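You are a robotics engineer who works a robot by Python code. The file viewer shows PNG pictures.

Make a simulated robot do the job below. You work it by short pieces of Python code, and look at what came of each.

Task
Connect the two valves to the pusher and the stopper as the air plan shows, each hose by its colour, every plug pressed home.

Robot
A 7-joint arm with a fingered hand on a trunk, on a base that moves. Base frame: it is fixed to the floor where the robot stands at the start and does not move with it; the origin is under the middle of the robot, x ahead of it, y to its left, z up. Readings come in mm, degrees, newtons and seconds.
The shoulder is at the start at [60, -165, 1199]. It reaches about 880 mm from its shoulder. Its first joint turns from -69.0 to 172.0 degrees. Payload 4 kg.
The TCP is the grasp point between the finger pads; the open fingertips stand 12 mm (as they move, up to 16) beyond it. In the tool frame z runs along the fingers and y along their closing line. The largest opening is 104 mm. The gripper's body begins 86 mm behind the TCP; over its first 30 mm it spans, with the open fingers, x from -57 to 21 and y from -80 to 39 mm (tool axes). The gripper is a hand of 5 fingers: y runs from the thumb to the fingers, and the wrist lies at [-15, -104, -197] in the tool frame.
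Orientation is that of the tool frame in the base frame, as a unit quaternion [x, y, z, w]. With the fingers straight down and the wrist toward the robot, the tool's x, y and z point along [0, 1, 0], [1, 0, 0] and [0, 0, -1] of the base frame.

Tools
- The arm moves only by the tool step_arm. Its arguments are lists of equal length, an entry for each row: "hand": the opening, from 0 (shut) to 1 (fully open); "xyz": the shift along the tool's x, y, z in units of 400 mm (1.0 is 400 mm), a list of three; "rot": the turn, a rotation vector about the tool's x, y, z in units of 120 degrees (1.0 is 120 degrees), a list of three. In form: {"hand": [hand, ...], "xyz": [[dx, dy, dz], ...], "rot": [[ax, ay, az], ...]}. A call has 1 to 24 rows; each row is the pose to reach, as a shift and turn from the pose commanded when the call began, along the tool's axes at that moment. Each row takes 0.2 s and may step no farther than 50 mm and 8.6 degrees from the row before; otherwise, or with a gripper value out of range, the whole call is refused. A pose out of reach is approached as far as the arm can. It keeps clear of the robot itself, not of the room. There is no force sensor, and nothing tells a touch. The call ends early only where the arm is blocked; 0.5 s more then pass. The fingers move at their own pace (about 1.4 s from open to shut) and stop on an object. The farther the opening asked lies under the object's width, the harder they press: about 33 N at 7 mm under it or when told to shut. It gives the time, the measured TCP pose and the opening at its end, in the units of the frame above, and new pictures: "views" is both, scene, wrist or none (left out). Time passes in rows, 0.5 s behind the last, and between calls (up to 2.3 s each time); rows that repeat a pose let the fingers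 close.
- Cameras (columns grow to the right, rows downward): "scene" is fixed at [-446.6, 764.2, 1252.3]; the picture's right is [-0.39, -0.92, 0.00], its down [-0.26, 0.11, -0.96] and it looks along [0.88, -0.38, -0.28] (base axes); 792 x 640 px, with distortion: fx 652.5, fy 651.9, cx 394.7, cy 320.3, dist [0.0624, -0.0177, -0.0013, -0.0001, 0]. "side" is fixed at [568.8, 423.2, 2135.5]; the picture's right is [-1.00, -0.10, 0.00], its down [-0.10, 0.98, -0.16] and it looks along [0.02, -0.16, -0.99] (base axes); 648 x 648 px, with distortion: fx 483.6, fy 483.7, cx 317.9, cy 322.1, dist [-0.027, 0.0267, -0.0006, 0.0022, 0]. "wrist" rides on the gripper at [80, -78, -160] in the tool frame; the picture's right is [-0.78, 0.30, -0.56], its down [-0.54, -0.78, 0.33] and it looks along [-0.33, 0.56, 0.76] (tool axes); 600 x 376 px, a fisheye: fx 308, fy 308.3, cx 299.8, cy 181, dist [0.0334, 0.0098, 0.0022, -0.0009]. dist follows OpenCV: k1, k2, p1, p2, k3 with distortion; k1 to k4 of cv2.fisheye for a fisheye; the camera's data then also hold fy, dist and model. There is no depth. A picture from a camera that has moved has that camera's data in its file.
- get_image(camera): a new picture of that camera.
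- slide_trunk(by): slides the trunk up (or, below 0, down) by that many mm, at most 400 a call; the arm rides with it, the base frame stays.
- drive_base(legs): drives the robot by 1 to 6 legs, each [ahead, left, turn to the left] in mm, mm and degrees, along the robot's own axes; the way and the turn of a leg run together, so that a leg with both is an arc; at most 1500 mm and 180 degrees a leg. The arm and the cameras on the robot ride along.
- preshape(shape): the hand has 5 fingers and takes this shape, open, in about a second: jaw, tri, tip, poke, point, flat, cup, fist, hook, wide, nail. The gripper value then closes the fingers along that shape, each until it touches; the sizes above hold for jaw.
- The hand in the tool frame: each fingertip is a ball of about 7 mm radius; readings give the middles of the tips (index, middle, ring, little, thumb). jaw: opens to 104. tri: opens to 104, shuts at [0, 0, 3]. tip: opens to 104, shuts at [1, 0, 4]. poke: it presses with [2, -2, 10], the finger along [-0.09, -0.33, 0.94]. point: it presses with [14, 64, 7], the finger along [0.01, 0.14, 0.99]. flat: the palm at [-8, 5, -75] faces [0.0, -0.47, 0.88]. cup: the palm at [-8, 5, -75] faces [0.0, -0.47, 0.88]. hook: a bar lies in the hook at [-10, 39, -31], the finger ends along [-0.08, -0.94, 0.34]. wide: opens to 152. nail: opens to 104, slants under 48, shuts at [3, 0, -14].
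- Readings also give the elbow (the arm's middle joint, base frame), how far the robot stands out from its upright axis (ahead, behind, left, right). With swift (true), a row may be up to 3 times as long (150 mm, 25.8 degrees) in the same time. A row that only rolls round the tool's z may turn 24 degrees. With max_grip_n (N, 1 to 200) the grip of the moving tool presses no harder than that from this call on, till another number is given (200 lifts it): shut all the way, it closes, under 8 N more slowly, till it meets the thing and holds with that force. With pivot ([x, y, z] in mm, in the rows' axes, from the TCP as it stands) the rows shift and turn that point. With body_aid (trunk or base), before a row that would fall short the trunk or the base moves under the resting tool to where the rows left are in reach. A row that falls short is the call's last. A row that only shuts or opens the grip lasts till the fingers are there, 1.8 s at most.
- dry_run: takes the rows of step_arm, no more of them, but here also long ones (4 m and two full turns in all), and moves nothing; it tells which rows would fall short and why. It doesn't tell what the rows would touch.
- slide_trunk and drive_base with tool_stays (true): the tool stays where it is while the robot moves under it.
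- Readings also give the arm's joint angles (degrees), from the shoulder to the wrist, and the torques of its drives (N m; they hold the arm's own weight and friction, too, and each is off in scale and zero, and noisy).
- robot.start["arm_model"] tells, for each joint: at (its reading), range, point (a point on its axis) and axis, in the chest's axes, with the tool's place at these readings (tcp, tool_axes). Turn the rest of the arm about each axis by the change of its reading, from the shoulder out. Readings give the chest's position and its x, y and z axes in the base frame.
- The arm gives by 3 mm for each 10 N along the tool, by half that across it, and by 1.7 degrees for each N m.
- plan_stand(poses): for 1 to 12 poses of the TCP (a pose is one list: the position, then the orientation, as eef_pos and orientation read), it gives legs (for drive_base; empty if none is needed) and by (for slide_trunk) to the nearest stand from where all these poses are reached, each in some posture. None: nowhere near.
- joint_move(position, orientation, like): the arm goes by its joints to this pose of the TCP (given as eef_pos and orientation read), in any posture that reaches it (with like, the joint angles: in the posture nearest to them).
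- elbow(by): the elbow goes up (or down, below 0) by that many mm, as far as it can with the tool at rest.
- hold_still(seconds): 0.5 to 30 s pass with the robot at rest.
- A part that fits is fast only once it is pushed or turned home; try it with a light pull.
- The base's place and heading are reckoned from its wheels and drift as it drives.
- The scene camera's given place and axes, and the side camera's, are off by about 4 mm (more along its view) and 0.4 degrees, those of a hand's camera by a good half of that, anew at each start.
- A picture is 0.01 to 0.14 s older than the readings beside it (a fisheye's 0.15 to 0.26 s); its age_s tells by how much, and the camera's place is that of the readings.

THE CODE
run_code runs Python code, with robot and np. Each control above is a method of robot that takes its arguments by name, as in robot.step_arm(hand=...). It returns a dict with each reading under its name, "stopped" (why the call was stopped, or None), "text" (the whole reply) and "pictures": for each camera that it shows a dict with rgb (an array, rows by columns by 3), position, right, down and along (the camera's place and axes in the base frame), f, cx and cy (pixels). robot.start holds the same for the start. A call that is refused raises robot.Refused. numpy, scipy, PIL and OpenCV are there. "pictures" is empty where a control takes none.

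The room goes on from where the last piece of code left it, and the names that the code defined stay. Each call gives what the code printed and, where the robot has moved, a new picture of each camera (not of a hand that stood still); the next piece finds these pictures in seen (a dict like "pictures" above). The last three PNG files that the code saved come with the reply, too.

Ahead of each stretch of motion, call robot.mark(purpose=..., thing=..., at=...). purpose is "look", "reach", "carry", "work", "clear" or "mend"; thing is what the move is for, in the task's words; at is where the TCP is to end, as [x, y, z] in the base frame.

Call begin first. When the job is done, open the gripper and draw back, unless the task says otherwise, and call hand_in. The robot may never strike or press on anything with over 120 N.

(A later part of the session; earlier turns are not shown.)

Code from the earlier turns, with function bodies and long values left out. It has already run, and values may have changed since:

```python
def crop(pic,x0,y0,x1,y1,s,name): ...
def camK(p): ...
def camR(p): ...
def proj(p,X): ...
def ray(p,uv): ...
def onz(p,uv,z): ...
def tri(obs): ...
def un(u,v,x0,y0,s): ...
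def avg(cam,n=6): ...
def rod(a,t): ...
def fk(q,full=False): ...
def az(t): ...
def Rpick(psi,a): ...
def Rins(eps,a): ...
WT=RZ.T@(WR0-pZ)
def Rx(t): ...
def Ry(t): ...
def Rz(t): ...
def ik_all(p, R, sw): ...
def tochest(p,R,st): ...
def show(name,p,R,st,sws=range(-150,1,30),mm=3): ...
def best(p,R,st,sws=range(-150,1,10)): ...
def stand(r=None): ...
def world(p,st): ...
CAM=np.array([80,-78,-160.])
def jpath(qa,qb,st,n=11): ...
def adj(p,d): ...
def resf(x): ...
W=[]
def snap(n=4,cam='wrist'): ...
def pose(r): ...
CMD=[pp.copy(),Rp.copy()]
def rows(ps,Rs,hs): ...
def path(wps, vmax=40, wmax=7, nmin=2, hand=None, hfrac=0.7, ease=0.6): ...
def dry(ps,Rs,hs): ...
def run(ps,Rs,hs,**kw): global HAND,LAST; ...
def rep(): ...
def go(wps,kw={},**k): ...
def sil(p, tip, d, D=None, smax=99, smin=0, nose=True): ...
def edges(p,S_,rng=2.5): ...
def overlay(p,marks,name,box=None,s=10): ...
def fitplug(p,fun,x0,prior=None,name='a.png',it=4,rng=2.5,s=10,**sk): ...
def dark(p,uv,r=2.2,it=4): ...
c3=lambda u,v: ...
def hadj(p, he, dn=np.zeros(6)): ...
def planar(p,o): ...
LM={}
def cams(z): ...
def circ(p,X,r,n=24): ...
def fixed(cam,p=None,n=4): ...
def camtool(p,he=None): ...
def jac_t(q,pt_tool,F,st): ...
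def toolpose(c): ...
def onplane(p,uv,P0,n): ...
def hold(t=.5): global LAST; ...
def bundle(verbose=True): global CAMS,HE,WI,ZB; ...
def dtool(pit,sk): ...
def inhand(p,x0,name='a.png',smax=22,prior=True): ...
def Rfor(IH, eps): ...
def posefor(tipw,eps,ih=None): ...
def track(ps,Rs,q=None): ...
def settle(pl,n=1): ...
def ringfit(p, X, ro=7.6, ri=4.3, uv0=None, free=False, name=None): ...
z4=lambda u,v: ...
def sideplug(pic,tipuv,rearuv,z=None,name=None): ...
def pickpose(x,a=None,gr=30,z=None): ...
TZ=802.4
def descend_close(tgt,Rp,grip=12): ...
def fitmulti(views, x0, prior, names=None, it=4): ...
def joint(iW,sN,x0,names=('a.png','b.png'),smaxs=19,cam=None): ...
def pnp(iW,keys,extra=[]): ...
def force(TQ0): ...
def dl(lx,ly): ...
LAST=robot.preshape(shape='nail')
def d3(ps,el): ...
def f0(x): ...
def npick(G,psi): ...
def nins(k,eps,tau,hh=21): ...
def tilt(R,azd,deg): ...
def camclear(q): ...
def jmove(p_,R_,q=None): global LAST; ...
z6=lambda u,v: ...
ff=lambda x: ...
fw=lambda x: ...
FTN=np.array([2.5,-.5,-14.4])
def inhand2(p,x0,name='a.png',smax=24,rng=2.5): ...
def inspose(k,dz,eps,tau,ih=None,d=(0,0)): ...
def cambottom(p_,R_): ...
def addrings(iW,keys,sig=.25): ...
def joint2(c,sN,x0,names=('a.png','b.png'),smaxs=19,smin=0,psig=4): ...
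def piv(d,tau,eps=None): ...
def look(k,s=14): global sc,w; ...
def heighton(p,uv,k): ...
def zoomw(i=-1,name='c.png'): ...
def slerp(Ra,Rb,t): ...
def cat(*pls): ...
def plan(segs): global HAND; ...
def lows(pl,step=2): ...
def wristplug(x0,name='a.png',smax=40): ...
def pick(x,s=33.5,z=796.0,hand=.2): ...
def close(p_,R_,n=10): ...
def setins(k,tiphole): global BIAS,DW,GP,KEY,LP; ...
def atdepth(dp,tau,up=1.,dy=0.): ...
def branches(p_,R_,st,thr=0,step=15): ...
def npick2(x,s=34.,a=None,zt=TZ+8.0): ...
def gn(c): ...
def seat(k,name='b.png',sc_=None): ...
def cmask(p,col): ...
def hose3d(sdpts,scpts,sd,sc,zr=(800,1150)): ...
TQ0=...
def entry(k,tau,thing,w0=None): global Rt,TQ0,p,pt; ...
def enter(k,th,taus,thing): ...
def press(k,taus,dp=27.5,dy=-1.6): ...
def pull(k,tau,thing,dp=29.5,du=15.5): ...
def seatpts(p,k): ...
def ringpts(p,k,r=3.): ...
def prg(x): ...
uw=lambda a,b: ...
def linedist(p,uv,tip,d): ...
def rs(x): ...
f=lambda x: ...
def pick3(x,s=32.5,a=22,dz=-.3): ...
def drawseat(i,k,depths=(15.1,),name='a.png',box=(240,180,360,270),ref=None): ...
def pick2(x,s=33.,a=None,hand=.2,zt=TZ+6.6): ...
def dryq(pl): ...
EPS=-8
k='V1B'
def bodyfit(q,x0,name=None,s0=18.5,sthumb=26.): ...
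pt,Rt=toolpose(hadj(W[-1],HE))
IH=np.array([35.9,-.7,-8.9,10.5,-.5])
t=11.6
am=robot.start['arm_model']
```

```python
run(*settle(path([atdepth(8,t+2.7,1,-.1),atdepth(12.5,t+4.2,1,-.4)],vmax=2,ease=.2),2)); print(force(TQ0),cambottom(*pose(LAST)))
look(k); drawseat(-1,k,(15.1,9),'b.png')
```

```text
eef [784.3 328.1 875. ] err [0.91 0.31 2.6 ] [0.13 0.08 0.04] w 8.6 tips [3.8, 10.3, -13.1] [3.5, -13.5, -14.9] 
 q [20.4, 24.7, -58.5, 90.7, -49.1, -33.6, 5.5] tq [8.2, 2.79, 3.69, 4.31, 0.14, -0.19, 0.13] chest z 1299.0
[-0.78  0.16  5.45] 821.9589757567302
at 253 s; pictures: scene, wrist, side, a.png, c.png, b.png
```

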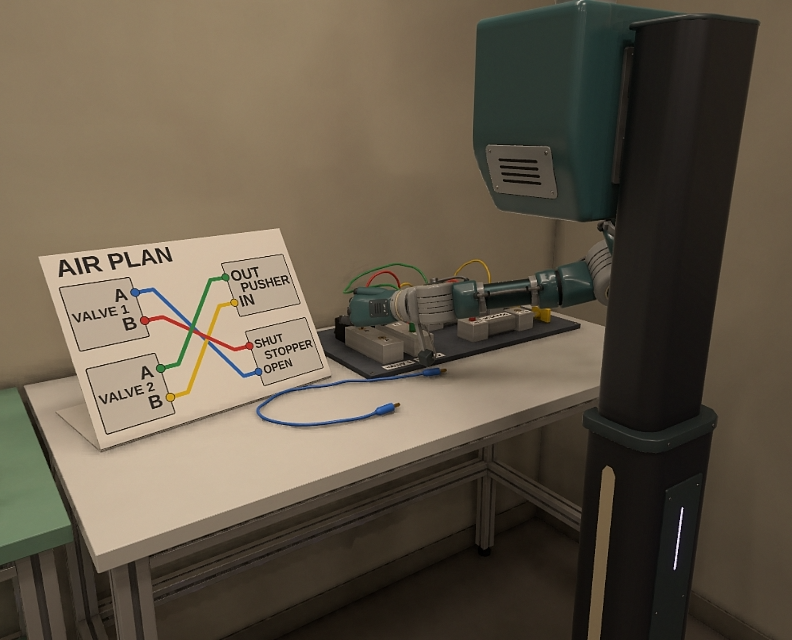

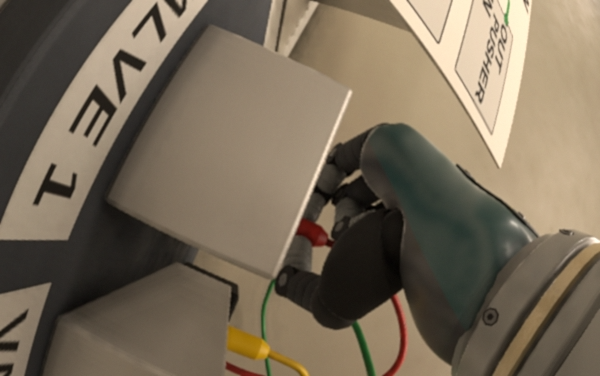

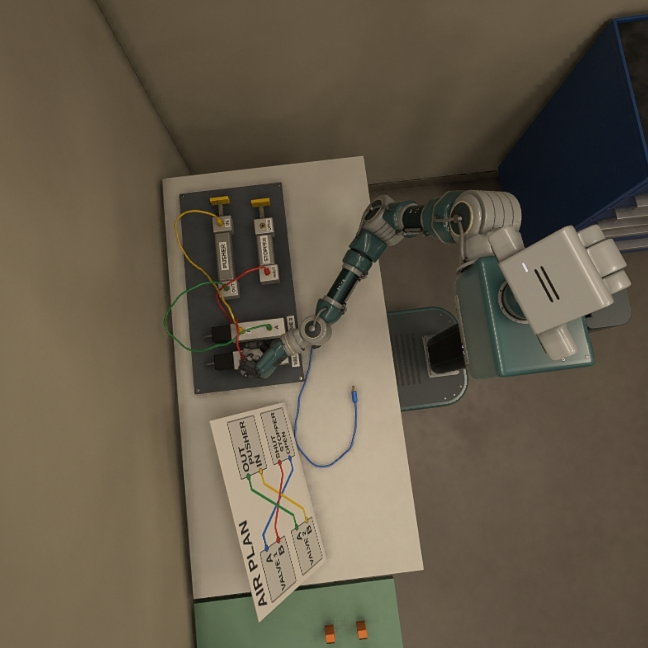

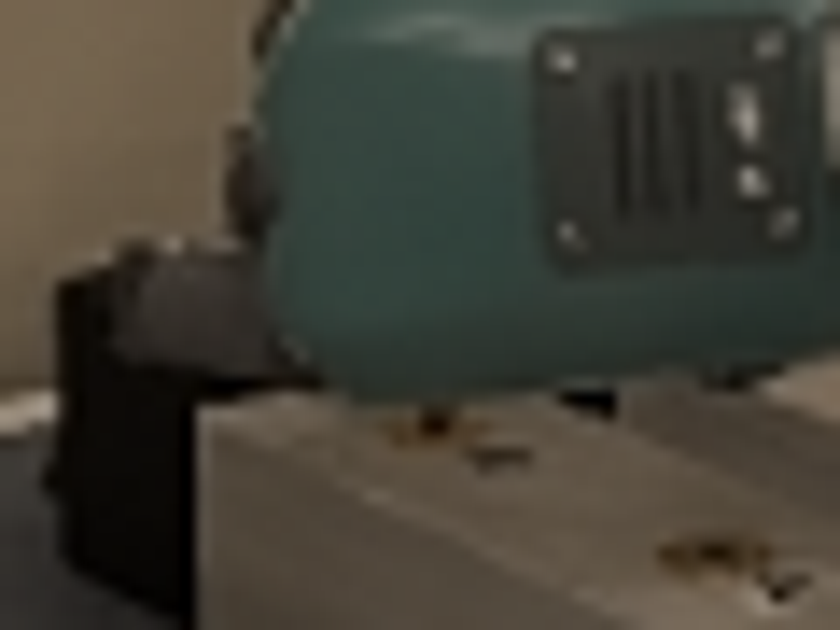

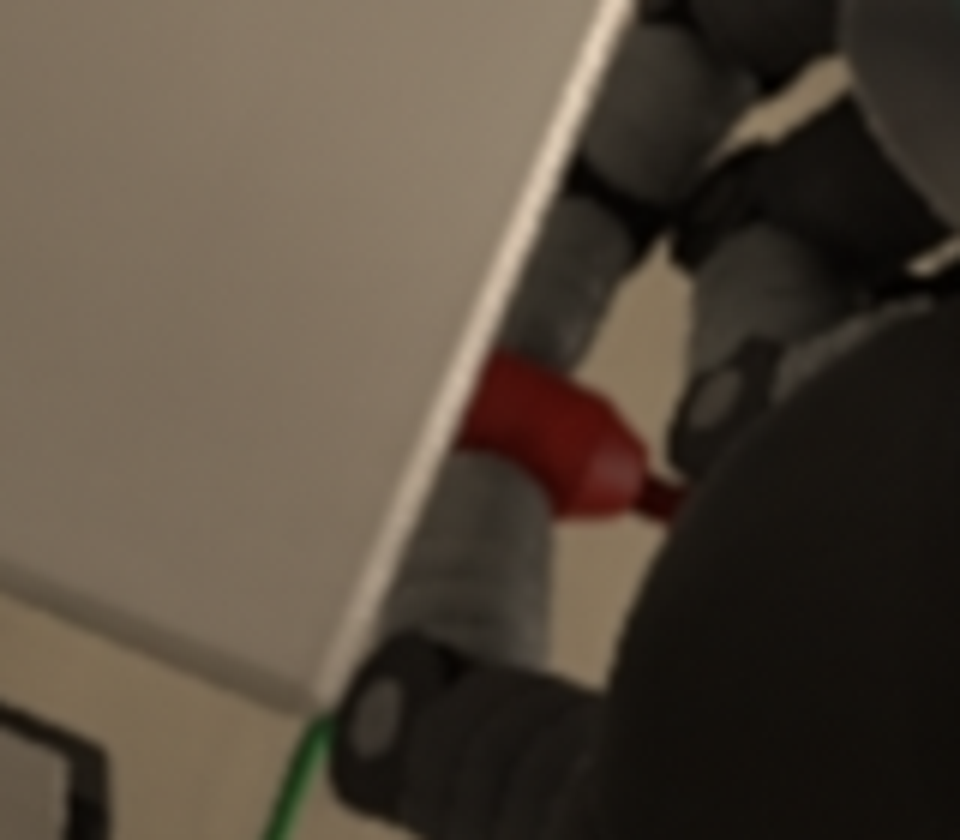

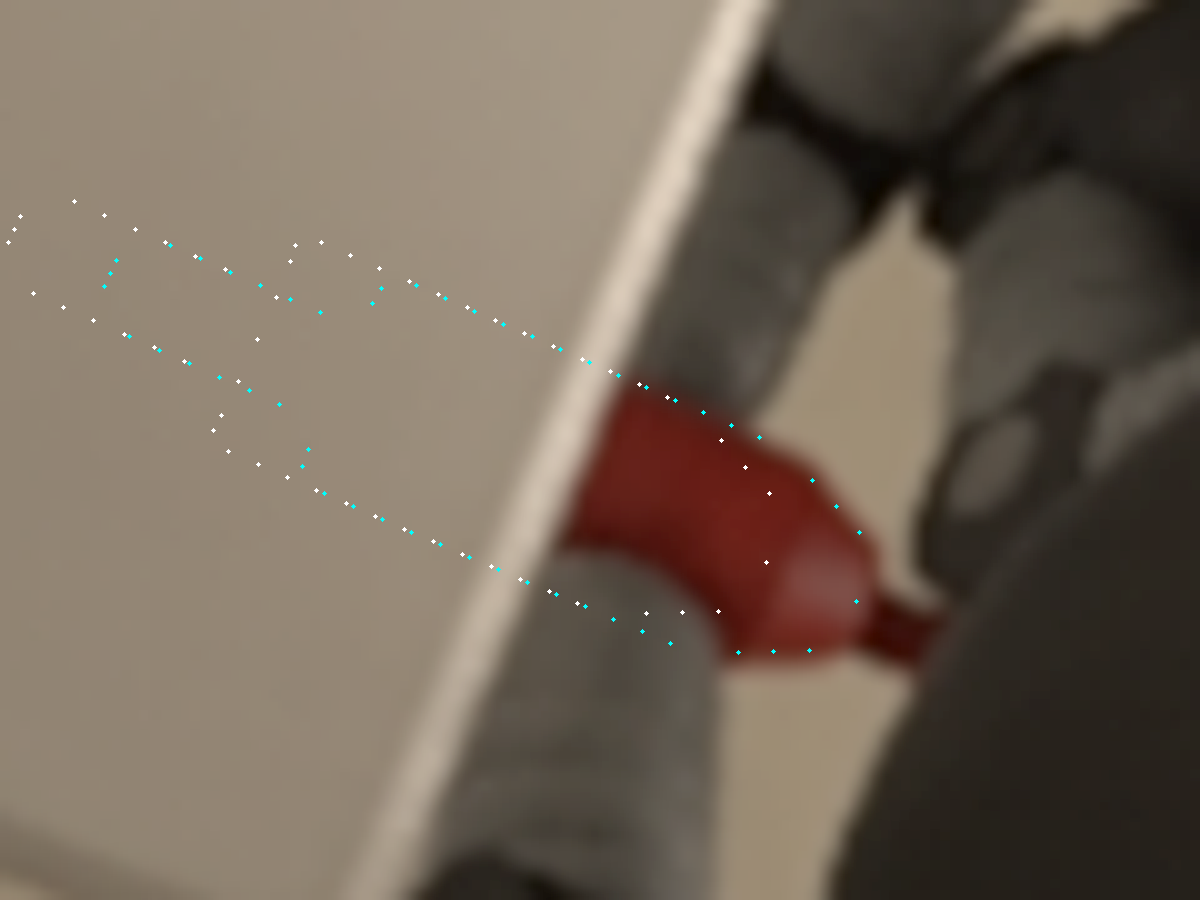

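```python
press(k,(t+5.2,t+8.2),dp=27.5,dy=-1.0); drawseat(-1,k,(15.1,11),'b.png')
```

```text
[np.float64(819.9), np.float64(817.1)]
eef [784.8 330.2 865.3] err [1.65 3.19 8.96] [ 0.58 -0.34  0.16] w 8.5 tips [3.8, 10.3, -13.1] [1.5, -11.7, -16.0] 
 q [21.3, 24.9, -58.8, 89.7, -43.9, -32.6, 4.7] tq [2.24, 4.4, 0.09, -0.51, 1.52, -0.41, 0.31] chest z 1298.8
[-1.34 -0.16 16.91] 824.2471629793567
at 255 s; pictures: scene, wrist, side, a.png, c.png, b.png
```

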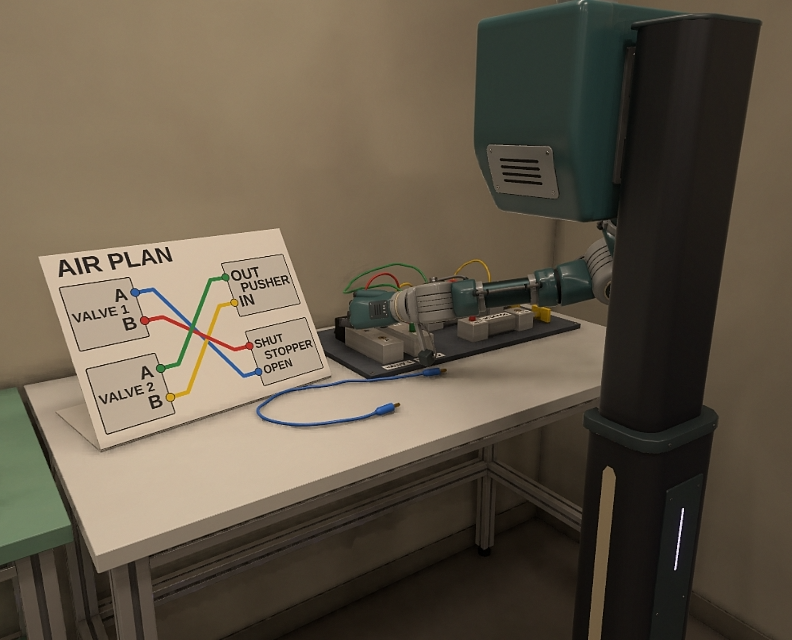

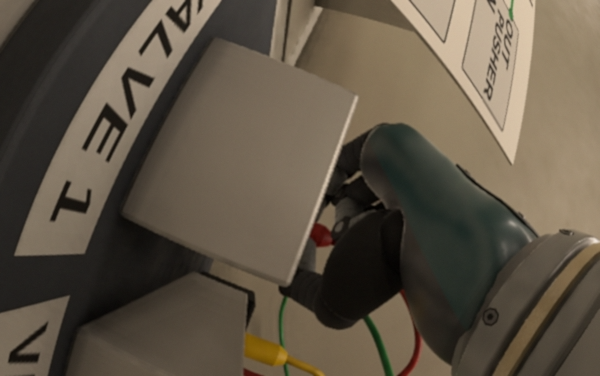

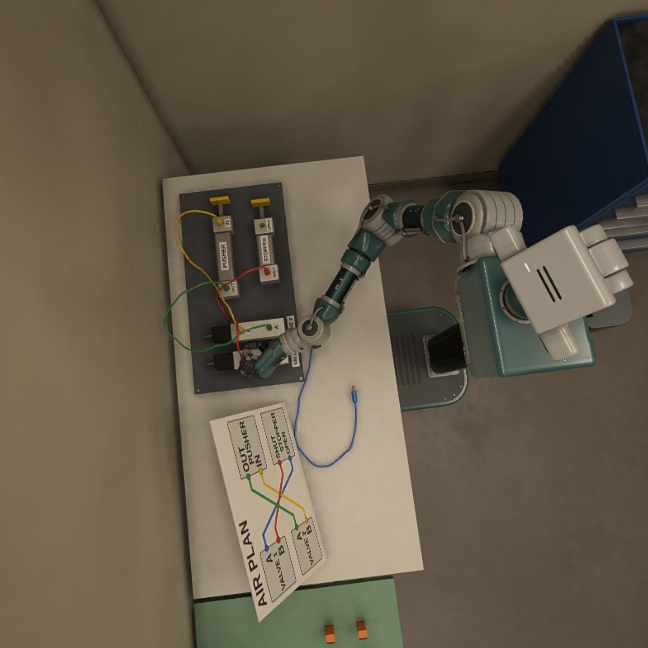

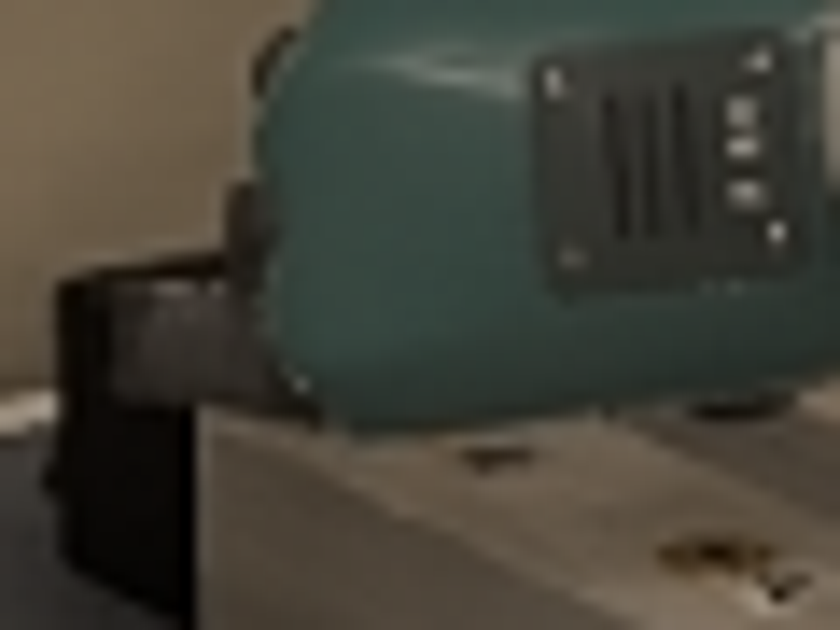

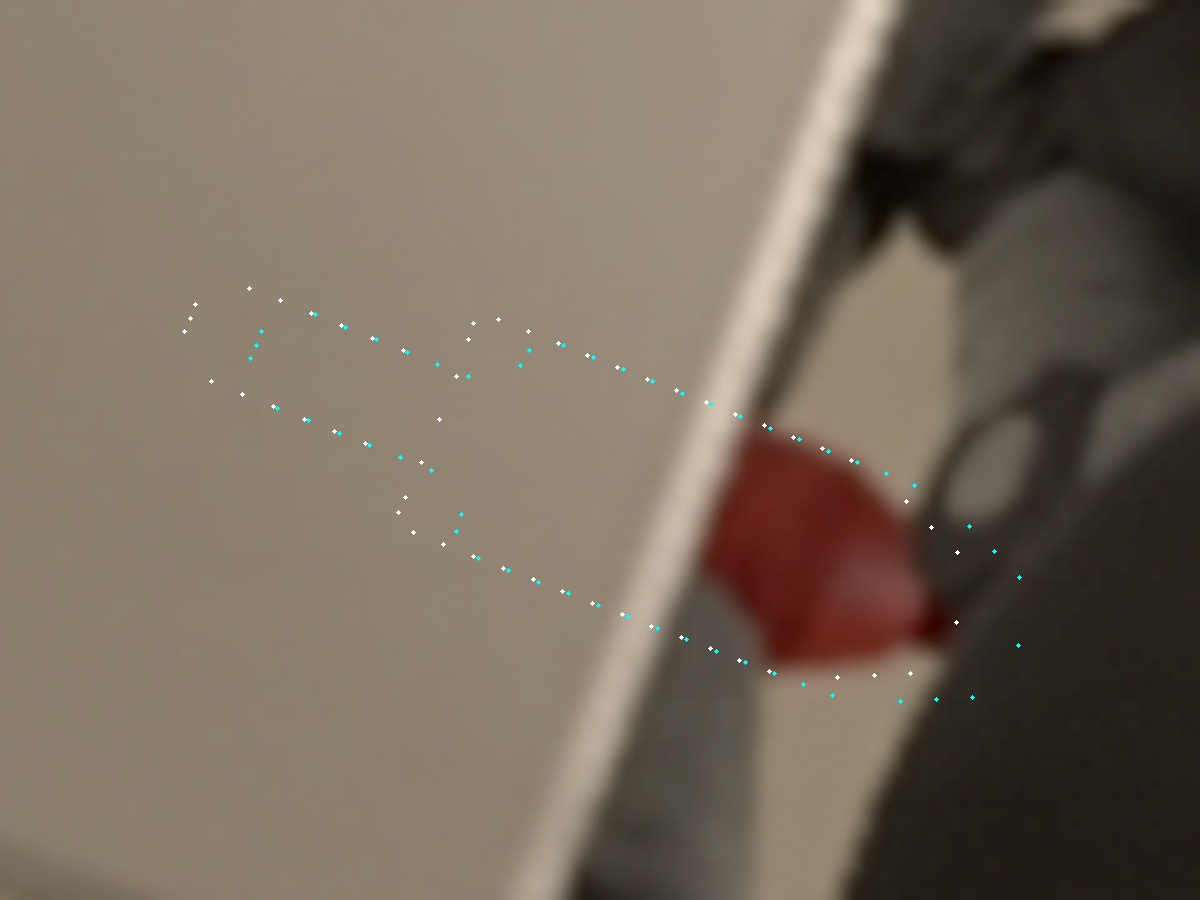

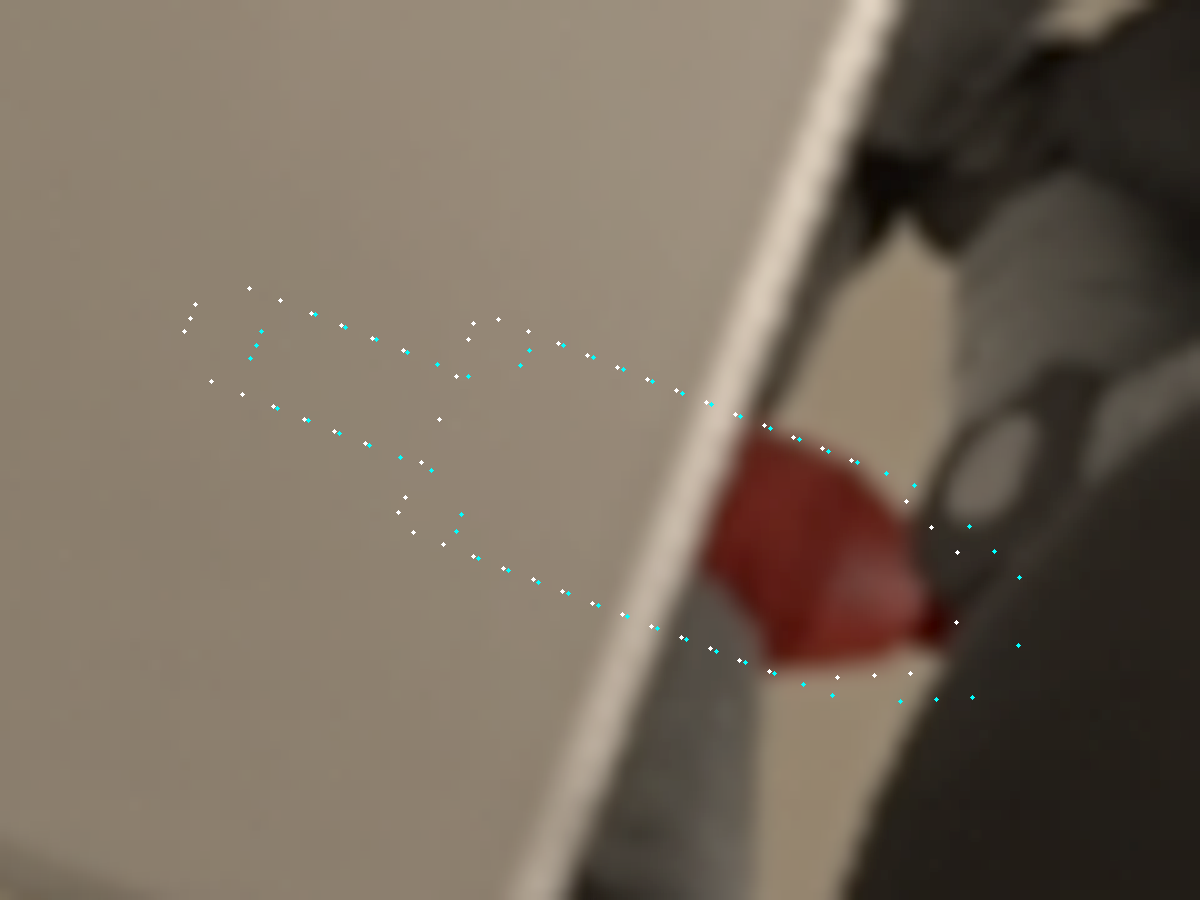

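```python
tau=t+7.5
run(*settle(path([atdepth(14.3,tau,1,-.4)],vmax=4,ease=.5),2),max_grip_n=19); print(force(TQ0)); look(k); drawseat(-1,k,(15.1,11),'b.png')
sS=fixed('side',n=6); crop(sS,270,310,400,480,6,'a.png')
```

```text
eef [783.1 327.8 867.9] err [-0.19 -0.   -1.83] [-0.08  0.4   0.04] w 7.8 tips [3.8, 10.3, -13.1] [2.9, -12.4, -16.5] 
 q [21.4, 25.5, -59.3, 91.3, -42.7, -33.9, 3.1] tq [11.75, 1.48, 6.02, 7.78, -1.06, -0.09, 0.0] chest z 1298.6
[ 0.7   0.79 -3.23]
at 256 s; pictures: scene, wrist, side, c.png, b.png, a.png
```

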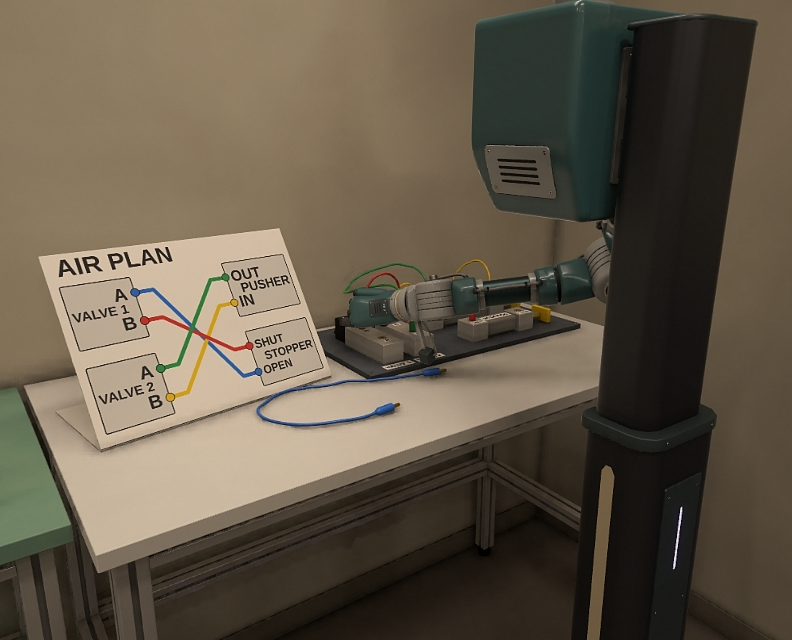

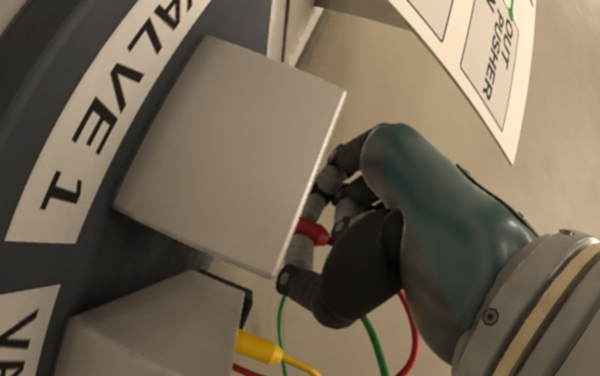

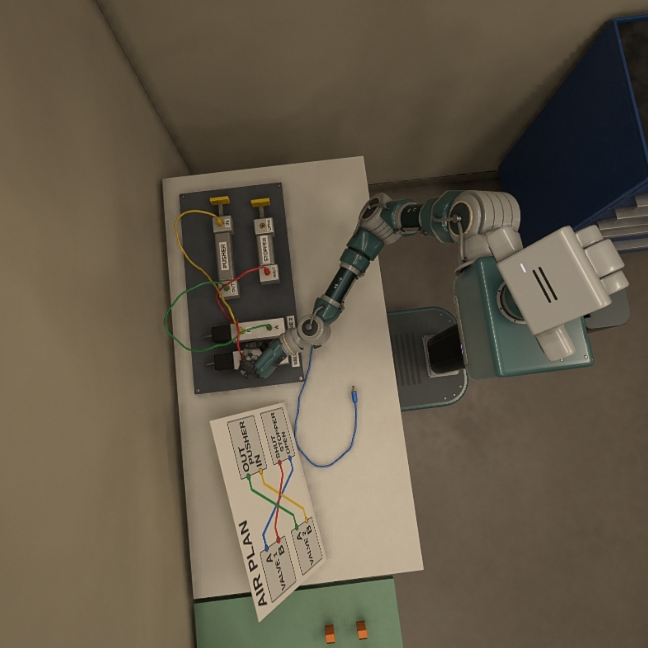

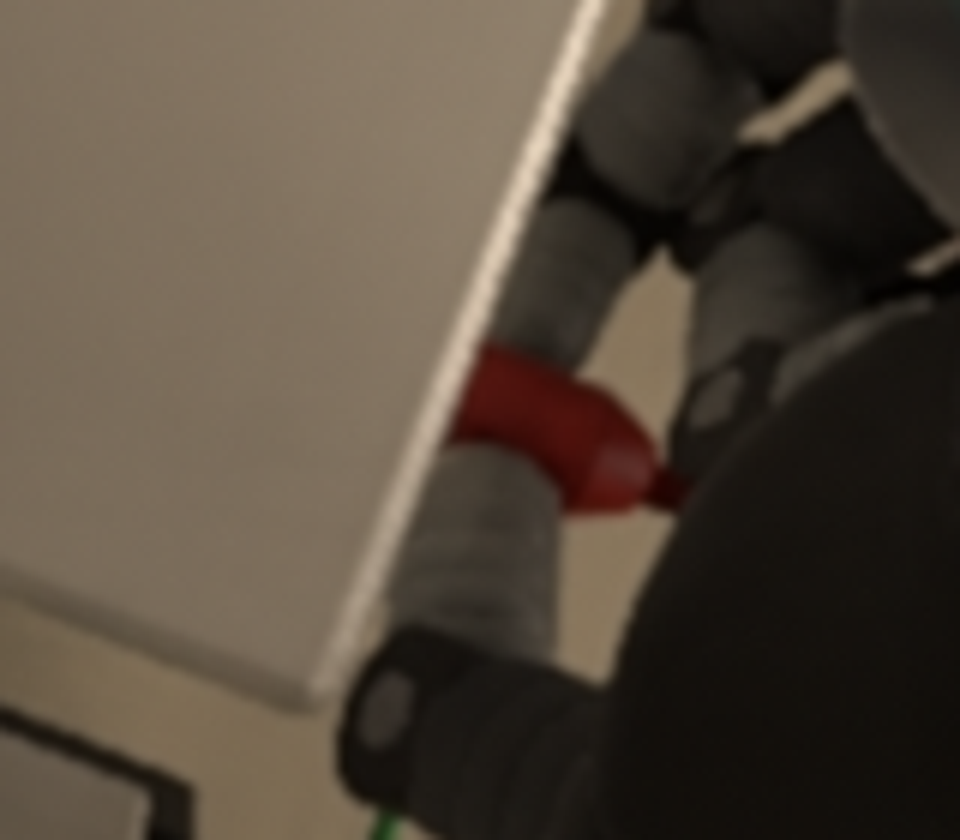

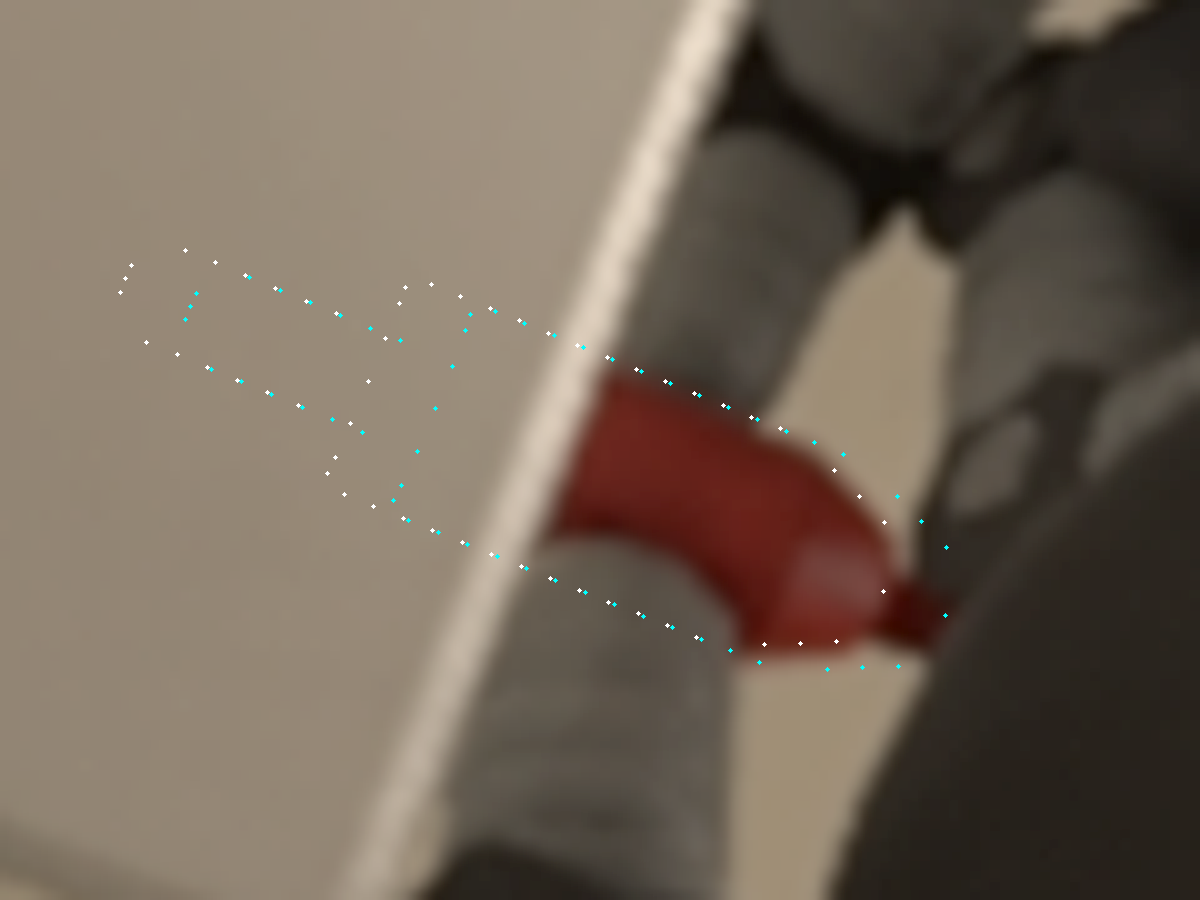

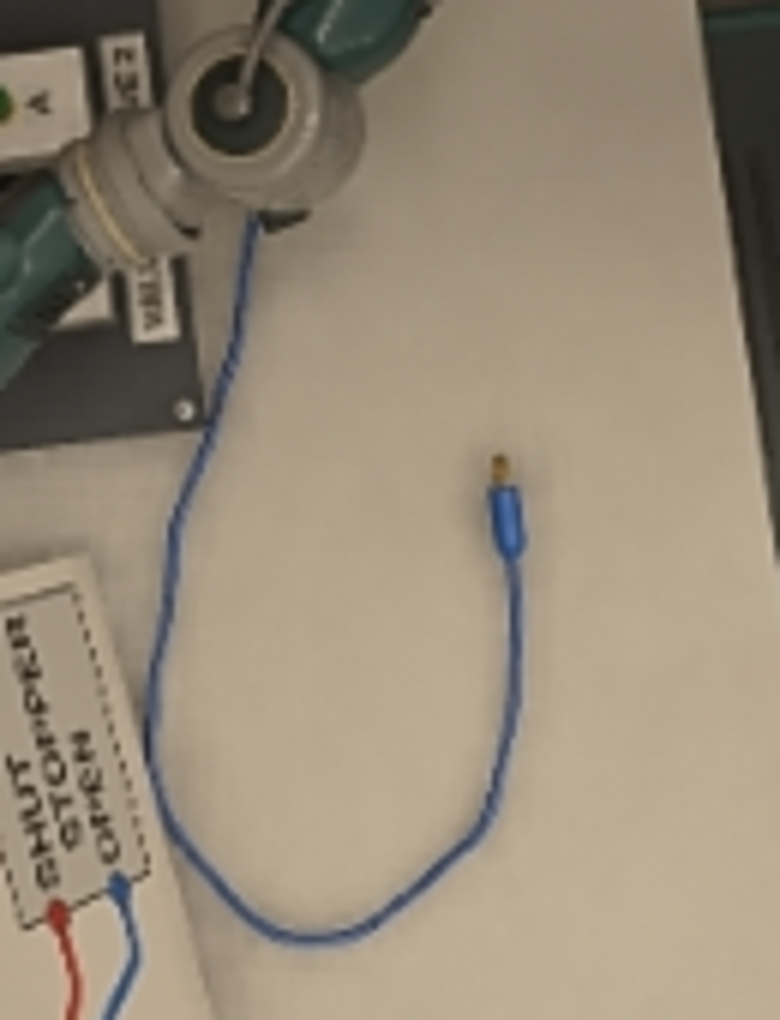

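```python
for i in range(77,len(W)): print(i,W[i]['rd']['clock'],W[i]['rd']['eef_pos'])
iH=[i for i in range(77,len(W)) if W[i]['rd']['eef_pos'][2]>1000][0]
pH=hadj(W[iH],HE); crop(pH,0,140,140,376,5,'a.png')
p77=hadj(W[77],HE)
bL=sideplug(p77,(173,249),(133,193),name='b.png')
bR=sideplug(pH,(12,282),(30,241),name='c.png')
```

```text
77 234.9 [541.5, 340.5, 836.3]
78 234.9 [541.5, 340.5, 836.3]
79 236.3 [539.8, 345.2, 794.1]
80 238.8 [538.9, 342.7, 792.2]
81 243.7 [726.1, 322.2, 1058.1]
82 247.6 [792.1, 328.9, 918.0]
83 249.3 [785.1, 330.0, 887.1]
84 250.3 [785.6, 327.6, 888.0]
85 251.8 [784.6, 328.4, 881.0]
86 253.1 [784.3, 328.1, 875.0]
87 255.1 [784.8, 330.2, 865.3]
88 256.3 [783.1, 327.8, 867.9]
fit rms px 0.3 n 50 / 51
[474.98 370.59 809.  ] -77.91658165562545 [475.36 370.21 -77.25]
fit rms px 0.28 n 53 / 54
[590.14 226.31 809.  ] -94.49172524699709 [587.82 225.18 -96.88]
at 256 s; pictures: a.png, b.png, c.png
```

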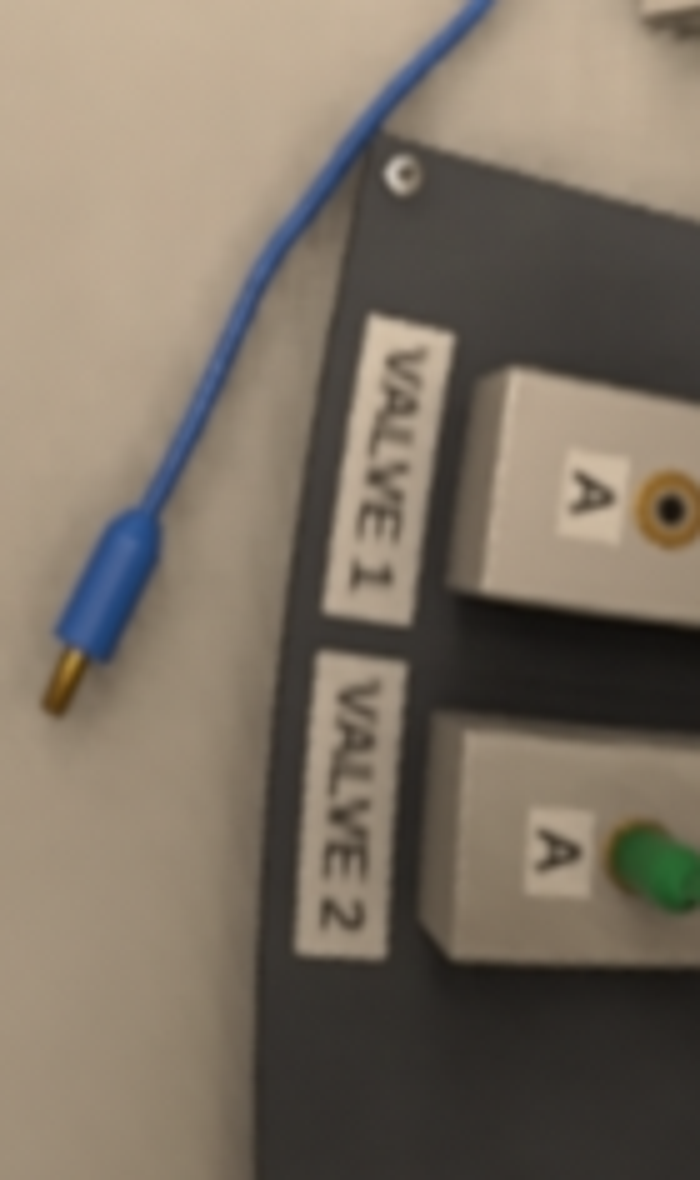

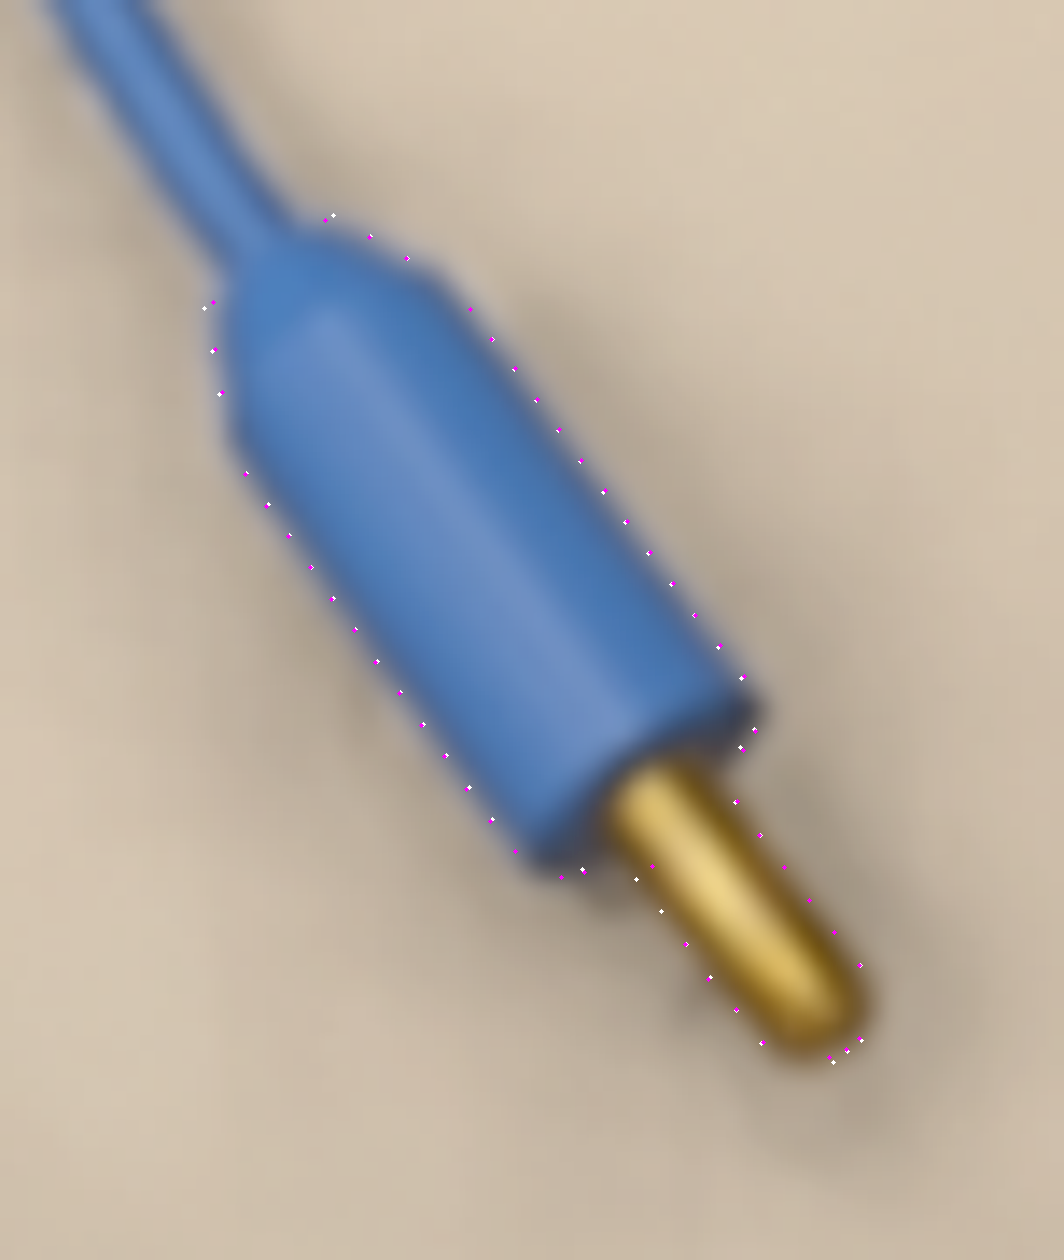

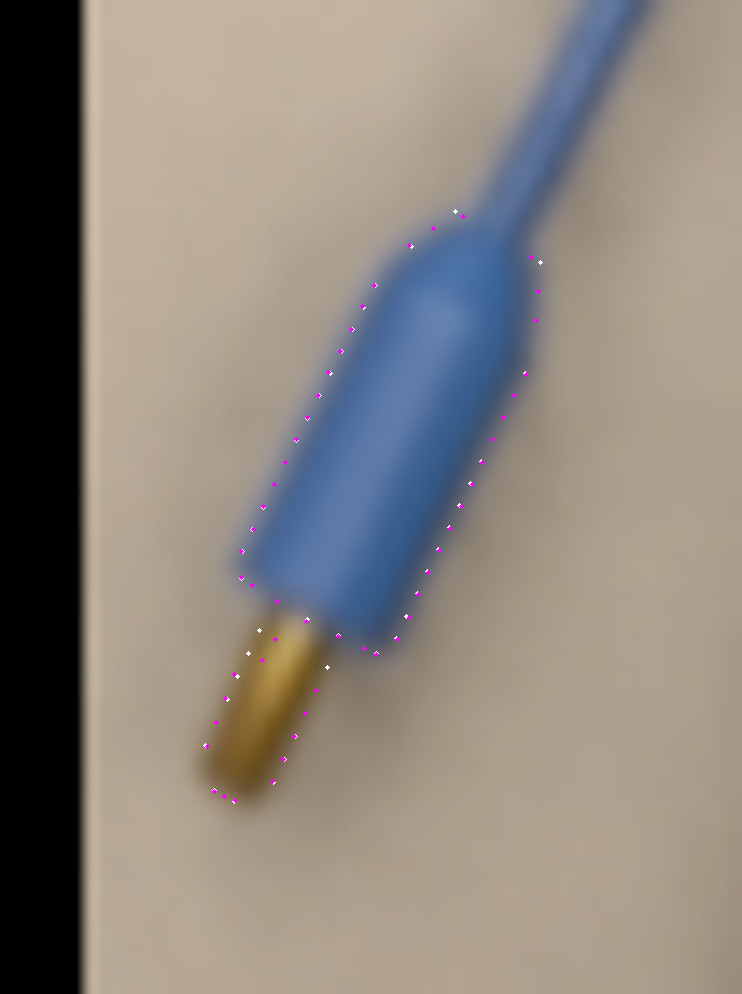

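```python
ed=np.array([onz(pH,(a/5,140+b/5),813.5) for a,b in [(368,132),(330,350),(290,600),(262,820),(253,1100)]]); print(ed)
G=np.r_[bR[:2],0]-az(bR[2])*33; dl_=ed[-1]-ed[0]; dl_/=np.linalg.norm(dl_); nrm=np.array([-dl_[1],dl_[0],0]); print('G',G,'to edge',(ed[2]-G)@nrm, np.degrees(np.arctan2(dl_[1],dl_[0])))
for b in (bR,bL):
    p_,R_=npick2(b,33,zt=TZ+6); print(p_,(p_+R_@WT).round(),(p_+R_@CAM).round()); branches(p_,R_,stand(),thr=3)
crop(W[78],250,130,360,320,6,'a.png')
```

```text
[[605.53 369.05 813.5 ]
 [618.18 320.55 813.5 ]
 [629.64 266.59 813.5 ]
 [638.36 219.55 813.5 ]
 [651.69 159.23 813.5 ]]
G [591.77 257.94   0.  ] to edge 38.8459314613768 -77.59446430504879
[591.24 257.71 793.79] [701. 297. 985.] [663. 201. 966.]
L 561
   -135 [  82.    7. -143.   71.  143.  -62. -123.] 4.1
   -135 [  82.    7. -143.   71.  -37.   62.   57.] 4.1
   -120 [  76.   13. -129.   71.  128.  -68. -116.] 17.5
   -120 [  76.   13. -129.   71.  -52.   68.   64.] 17.5
   -105 [  69.   17. -115.   71.  115.  -75. -111.] 31.9
   -105 [  69.   17. -115.   71.  -65.   75.   69.] 31.9
   -90 [  61.   20. -100.   71.  102.  -84. -108.] 31.1
   -90 [  61.   20. -100.   71.  -78.   84.   72.] 31.1
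   -75 [  52.   20.  -85.   71.   90.  -93. -108.] 22.2
   -75 [ 52.  20. -85.  71. -90.  93.  72.] 22.2
   -60 [  43.   18.  -69.   71.   78. -102. -108.] 13.4
   -60 [  43.   18.  -69.   71. -102.  102.   72.] 13.4
   -45 [  35.   14.  -55.   71.   65. -110. -111.] 4.9
   -45 [  35.   14.  -55.   71. -115.  110.   69.] 4.9
[467.66 402.   793.79] [558. 476. 985.] [554. 372. 966.]
L 576
   -120 [  75.  -16. -136.   66.  133.  -67. -113.] 6.6
   -120 [  75.  -16. -136.   66.  -47.   67.   67.] 6.6
   -105 [  69.  -11. -124.   66.  119.  -73. -108.] 11.6
   -105 [  69.  -11. -124.   66.  -61.   73.   72.] 11.6
   -90 [  62.   -8. -113.   66.  106.  -81. -105.] 15.4
   -90 [  62.   -8. -113.   66.  -74.   81.   75.] 15.4
   -75 [  55.   -5. -101.   66.   93.  -89. -103.] 17.7
   -75 [  55.   -5. -101.   66.  -87.   89.   77.] 17.7
   -60 [  47.   -5.  -89.   66.   81.  -98. -104.] 17.3
   -60 [ 47.  -5. -89.  66. -99.  98.  76.] 17.3
   -45 [  39.   -6.  -77.   66.   68. -106. -106.] 9.3
   -45 [  39.   -6.  -77.   66. -112.  106.   74.] 9.3
at 256 s; pictures: a.png
```

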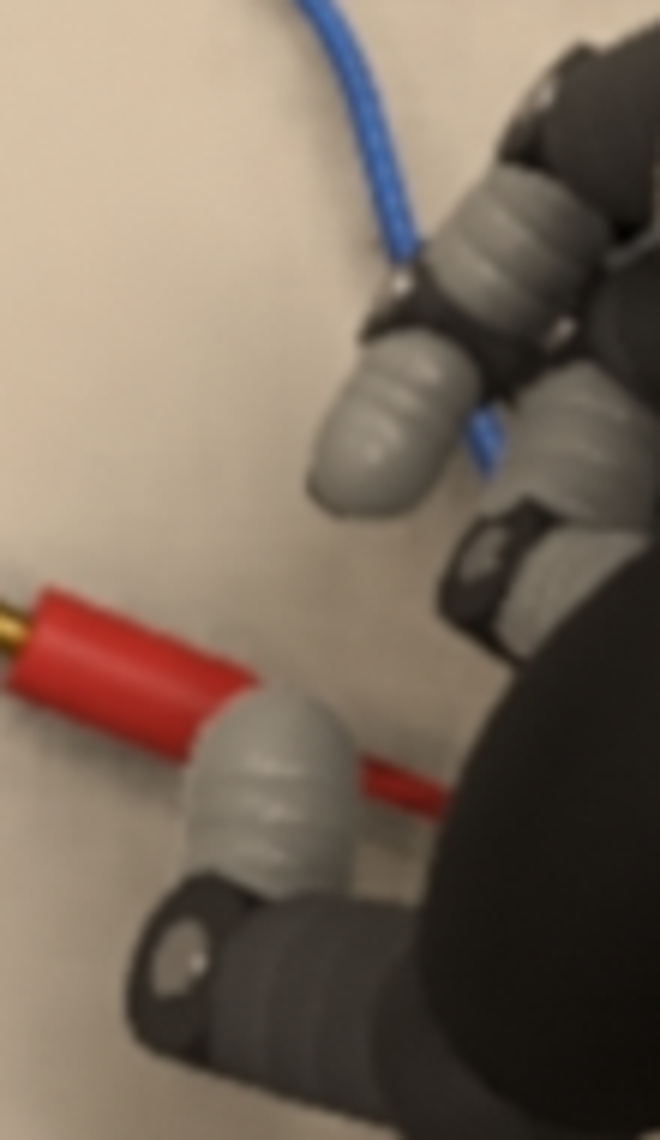

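```python
qw=camtool(hadj(W[78],HE))
for xx_ in (9.5,10.7,12): print(xx_,onplane(qw,(280,289.7),np.array([xx_,0,0]),np.array([1.,0,0])) if False else (lambda r_:qw['position']+r_*(xx_-qw['position'][0])/r_[0])(np.ravel(ray(qw,(280,289.7)))))
TH=np.array([3.2,-19.8,-15.6]); IP=np.array([3.2,-41.5,-18.6])
def thumbpose(b,psih,lat,s=32.,zt=TZ+6.0,a=11):
    # thumb tip centre stands 'lat' mm beside the plug's axis on the thumb side
    R=Rpick(psih,a); h=az(b[2]); side=-Rpick(b[2],a)[:,1]
    c=np.r_[b[:2],0]-h*s+side*lat; p_=c-R@TH; p_[2]=(np.array([0,0,zt])-R@FTN)[2]; return p_,R
for ps_ in (-97,-107,-115,-120):
    p_,R_=thumbpose(bR,ps_,14.6); ip=p_+R_@IP; it=p_+R_@[2.7,18.1,-13]
    print(ps_,p_,'IP gap to the board',round((ed[2]-ip)@nrm-8,1),'index gap',round(abs(np.cross(az(bR[2]),it-np.r_[bR[:2],it[2]])[2])-13.5,1),'wrist',(p_+R_@WT).round())
pG,Rg=thumbpose(bR,-116,14.6)
p0=CMD[0]+[0,0,-1]; R0=CMD[1].copy(); e=az(EPS); p1=p0-45*e+[0,0,24]; R1=Rins(EPS,24)
segs=[([(p0,R0)],dict(nmin=2,hand=.22,hfrac=.5)),([(p1,R1)],dict(vmax=20,ease=.5))]
seg2=([(np.array([685,322,935.]),Rins(2,50)),(np.array([625,290,925.]),Rins(32,84)),(pG+[0,0,42],Rg)],dict(vmax=40,wmax=7,hand=.2))
pl=plan(segs+[seg2]); print(len(pl[0])); print(dry(*tuple(a[-24:] for a in pl))); lows(pl)
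print([(p_+R_@WT).round().tolist() for p_,R_ in list(zip(pl[0],pl[1]))[::2]])
```

```text
9.5 [  9.5  -41.65 -24.08]
10.7 [ 10.7  -42.28 -26.38]
12 [ 12.   -42.95 -28.87]
-97 [586.51 257.77 793.79] IP gap to the board -3.3 index gap 9.8 wrist [697. 297. 985.]
-107 [587.26 261.14 793.79] IP gap to the board -1.8 index gap 9.2 wrist [702. 281. 985.]
-115 [588.27 263.71 793.79] IP gap to the board -0.2 index gap 7.9 wrist [705. 267. 985.]
-120 [589.08 265.24 793.79] IP gap to the board 1.0 index gap 6.8 wrist [706. 258. 985.]
22
every row is in reach
fingertips at the last pose, as now bent (base frame): [[579.0, 267.0, 850.0], [599.0, 280.0, 892.0], [609.0, 295.0, 895.0], [615.0, 307.0, 898.0], [600.0, 259.0, 852.0]]
tcp [783. 328. 869.] low [724. 267. 861.] cam [597. 275. 845.] 827
tcp [752. 332. 886.] low [692. 272. 881.] cam [564. 280. 873.] 856
tcp [732. 333. 900.] low [689. 404. 899.] cam [545. 277. 901.] 885
tcp [712. 329. 920.] low [707. 354. 920.] cam [531. 262. 951.] 936
tcp [687. 323. 935.] low [681. 348. 937.] cam [ 524.  240. 1002.] 989
tcp [664. 313. 934.] low [654. 337. 936.] cam [ 533.  211. 1037.] 1026
tcp [642. 301. 930.] low [628. 322. 933.] cam [ 557.  186. 1063.] 1052
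tcp [623. 289. 924.] low [606. 307. 928.] cam [ 588.  172. 1076.] 1065
tcp [607. 278. 898.] low [587. 293. 902.] cam [ 610.  172. 1062.] 1051
tcp [595. 270. 862.] low [573. 281. 867.] cam [ 627.  179. 1032.] 1021
tcp [588. 264. 836.] low [610. 251. 841.] cam [ 637.  187. 1008.] 997
[[589.0, 250.0, 948.0], [578.0, 251.0, 959.0], [552.0, 255.0, 987.0], [553.0, 243.0, 1025.0], [561.0, 225.0, 1074.0], [585.0, 207.0, 1106.0], [620.0, 196.0, 1124.0], [661.0, 195.0, 1126.0], [687.0, 213.0, 1113.0], [700.0, 237.0, 1077.0], [704.0, 258.0, 1040.0]]
at 256 s; pictures: scene, wrist, side
```

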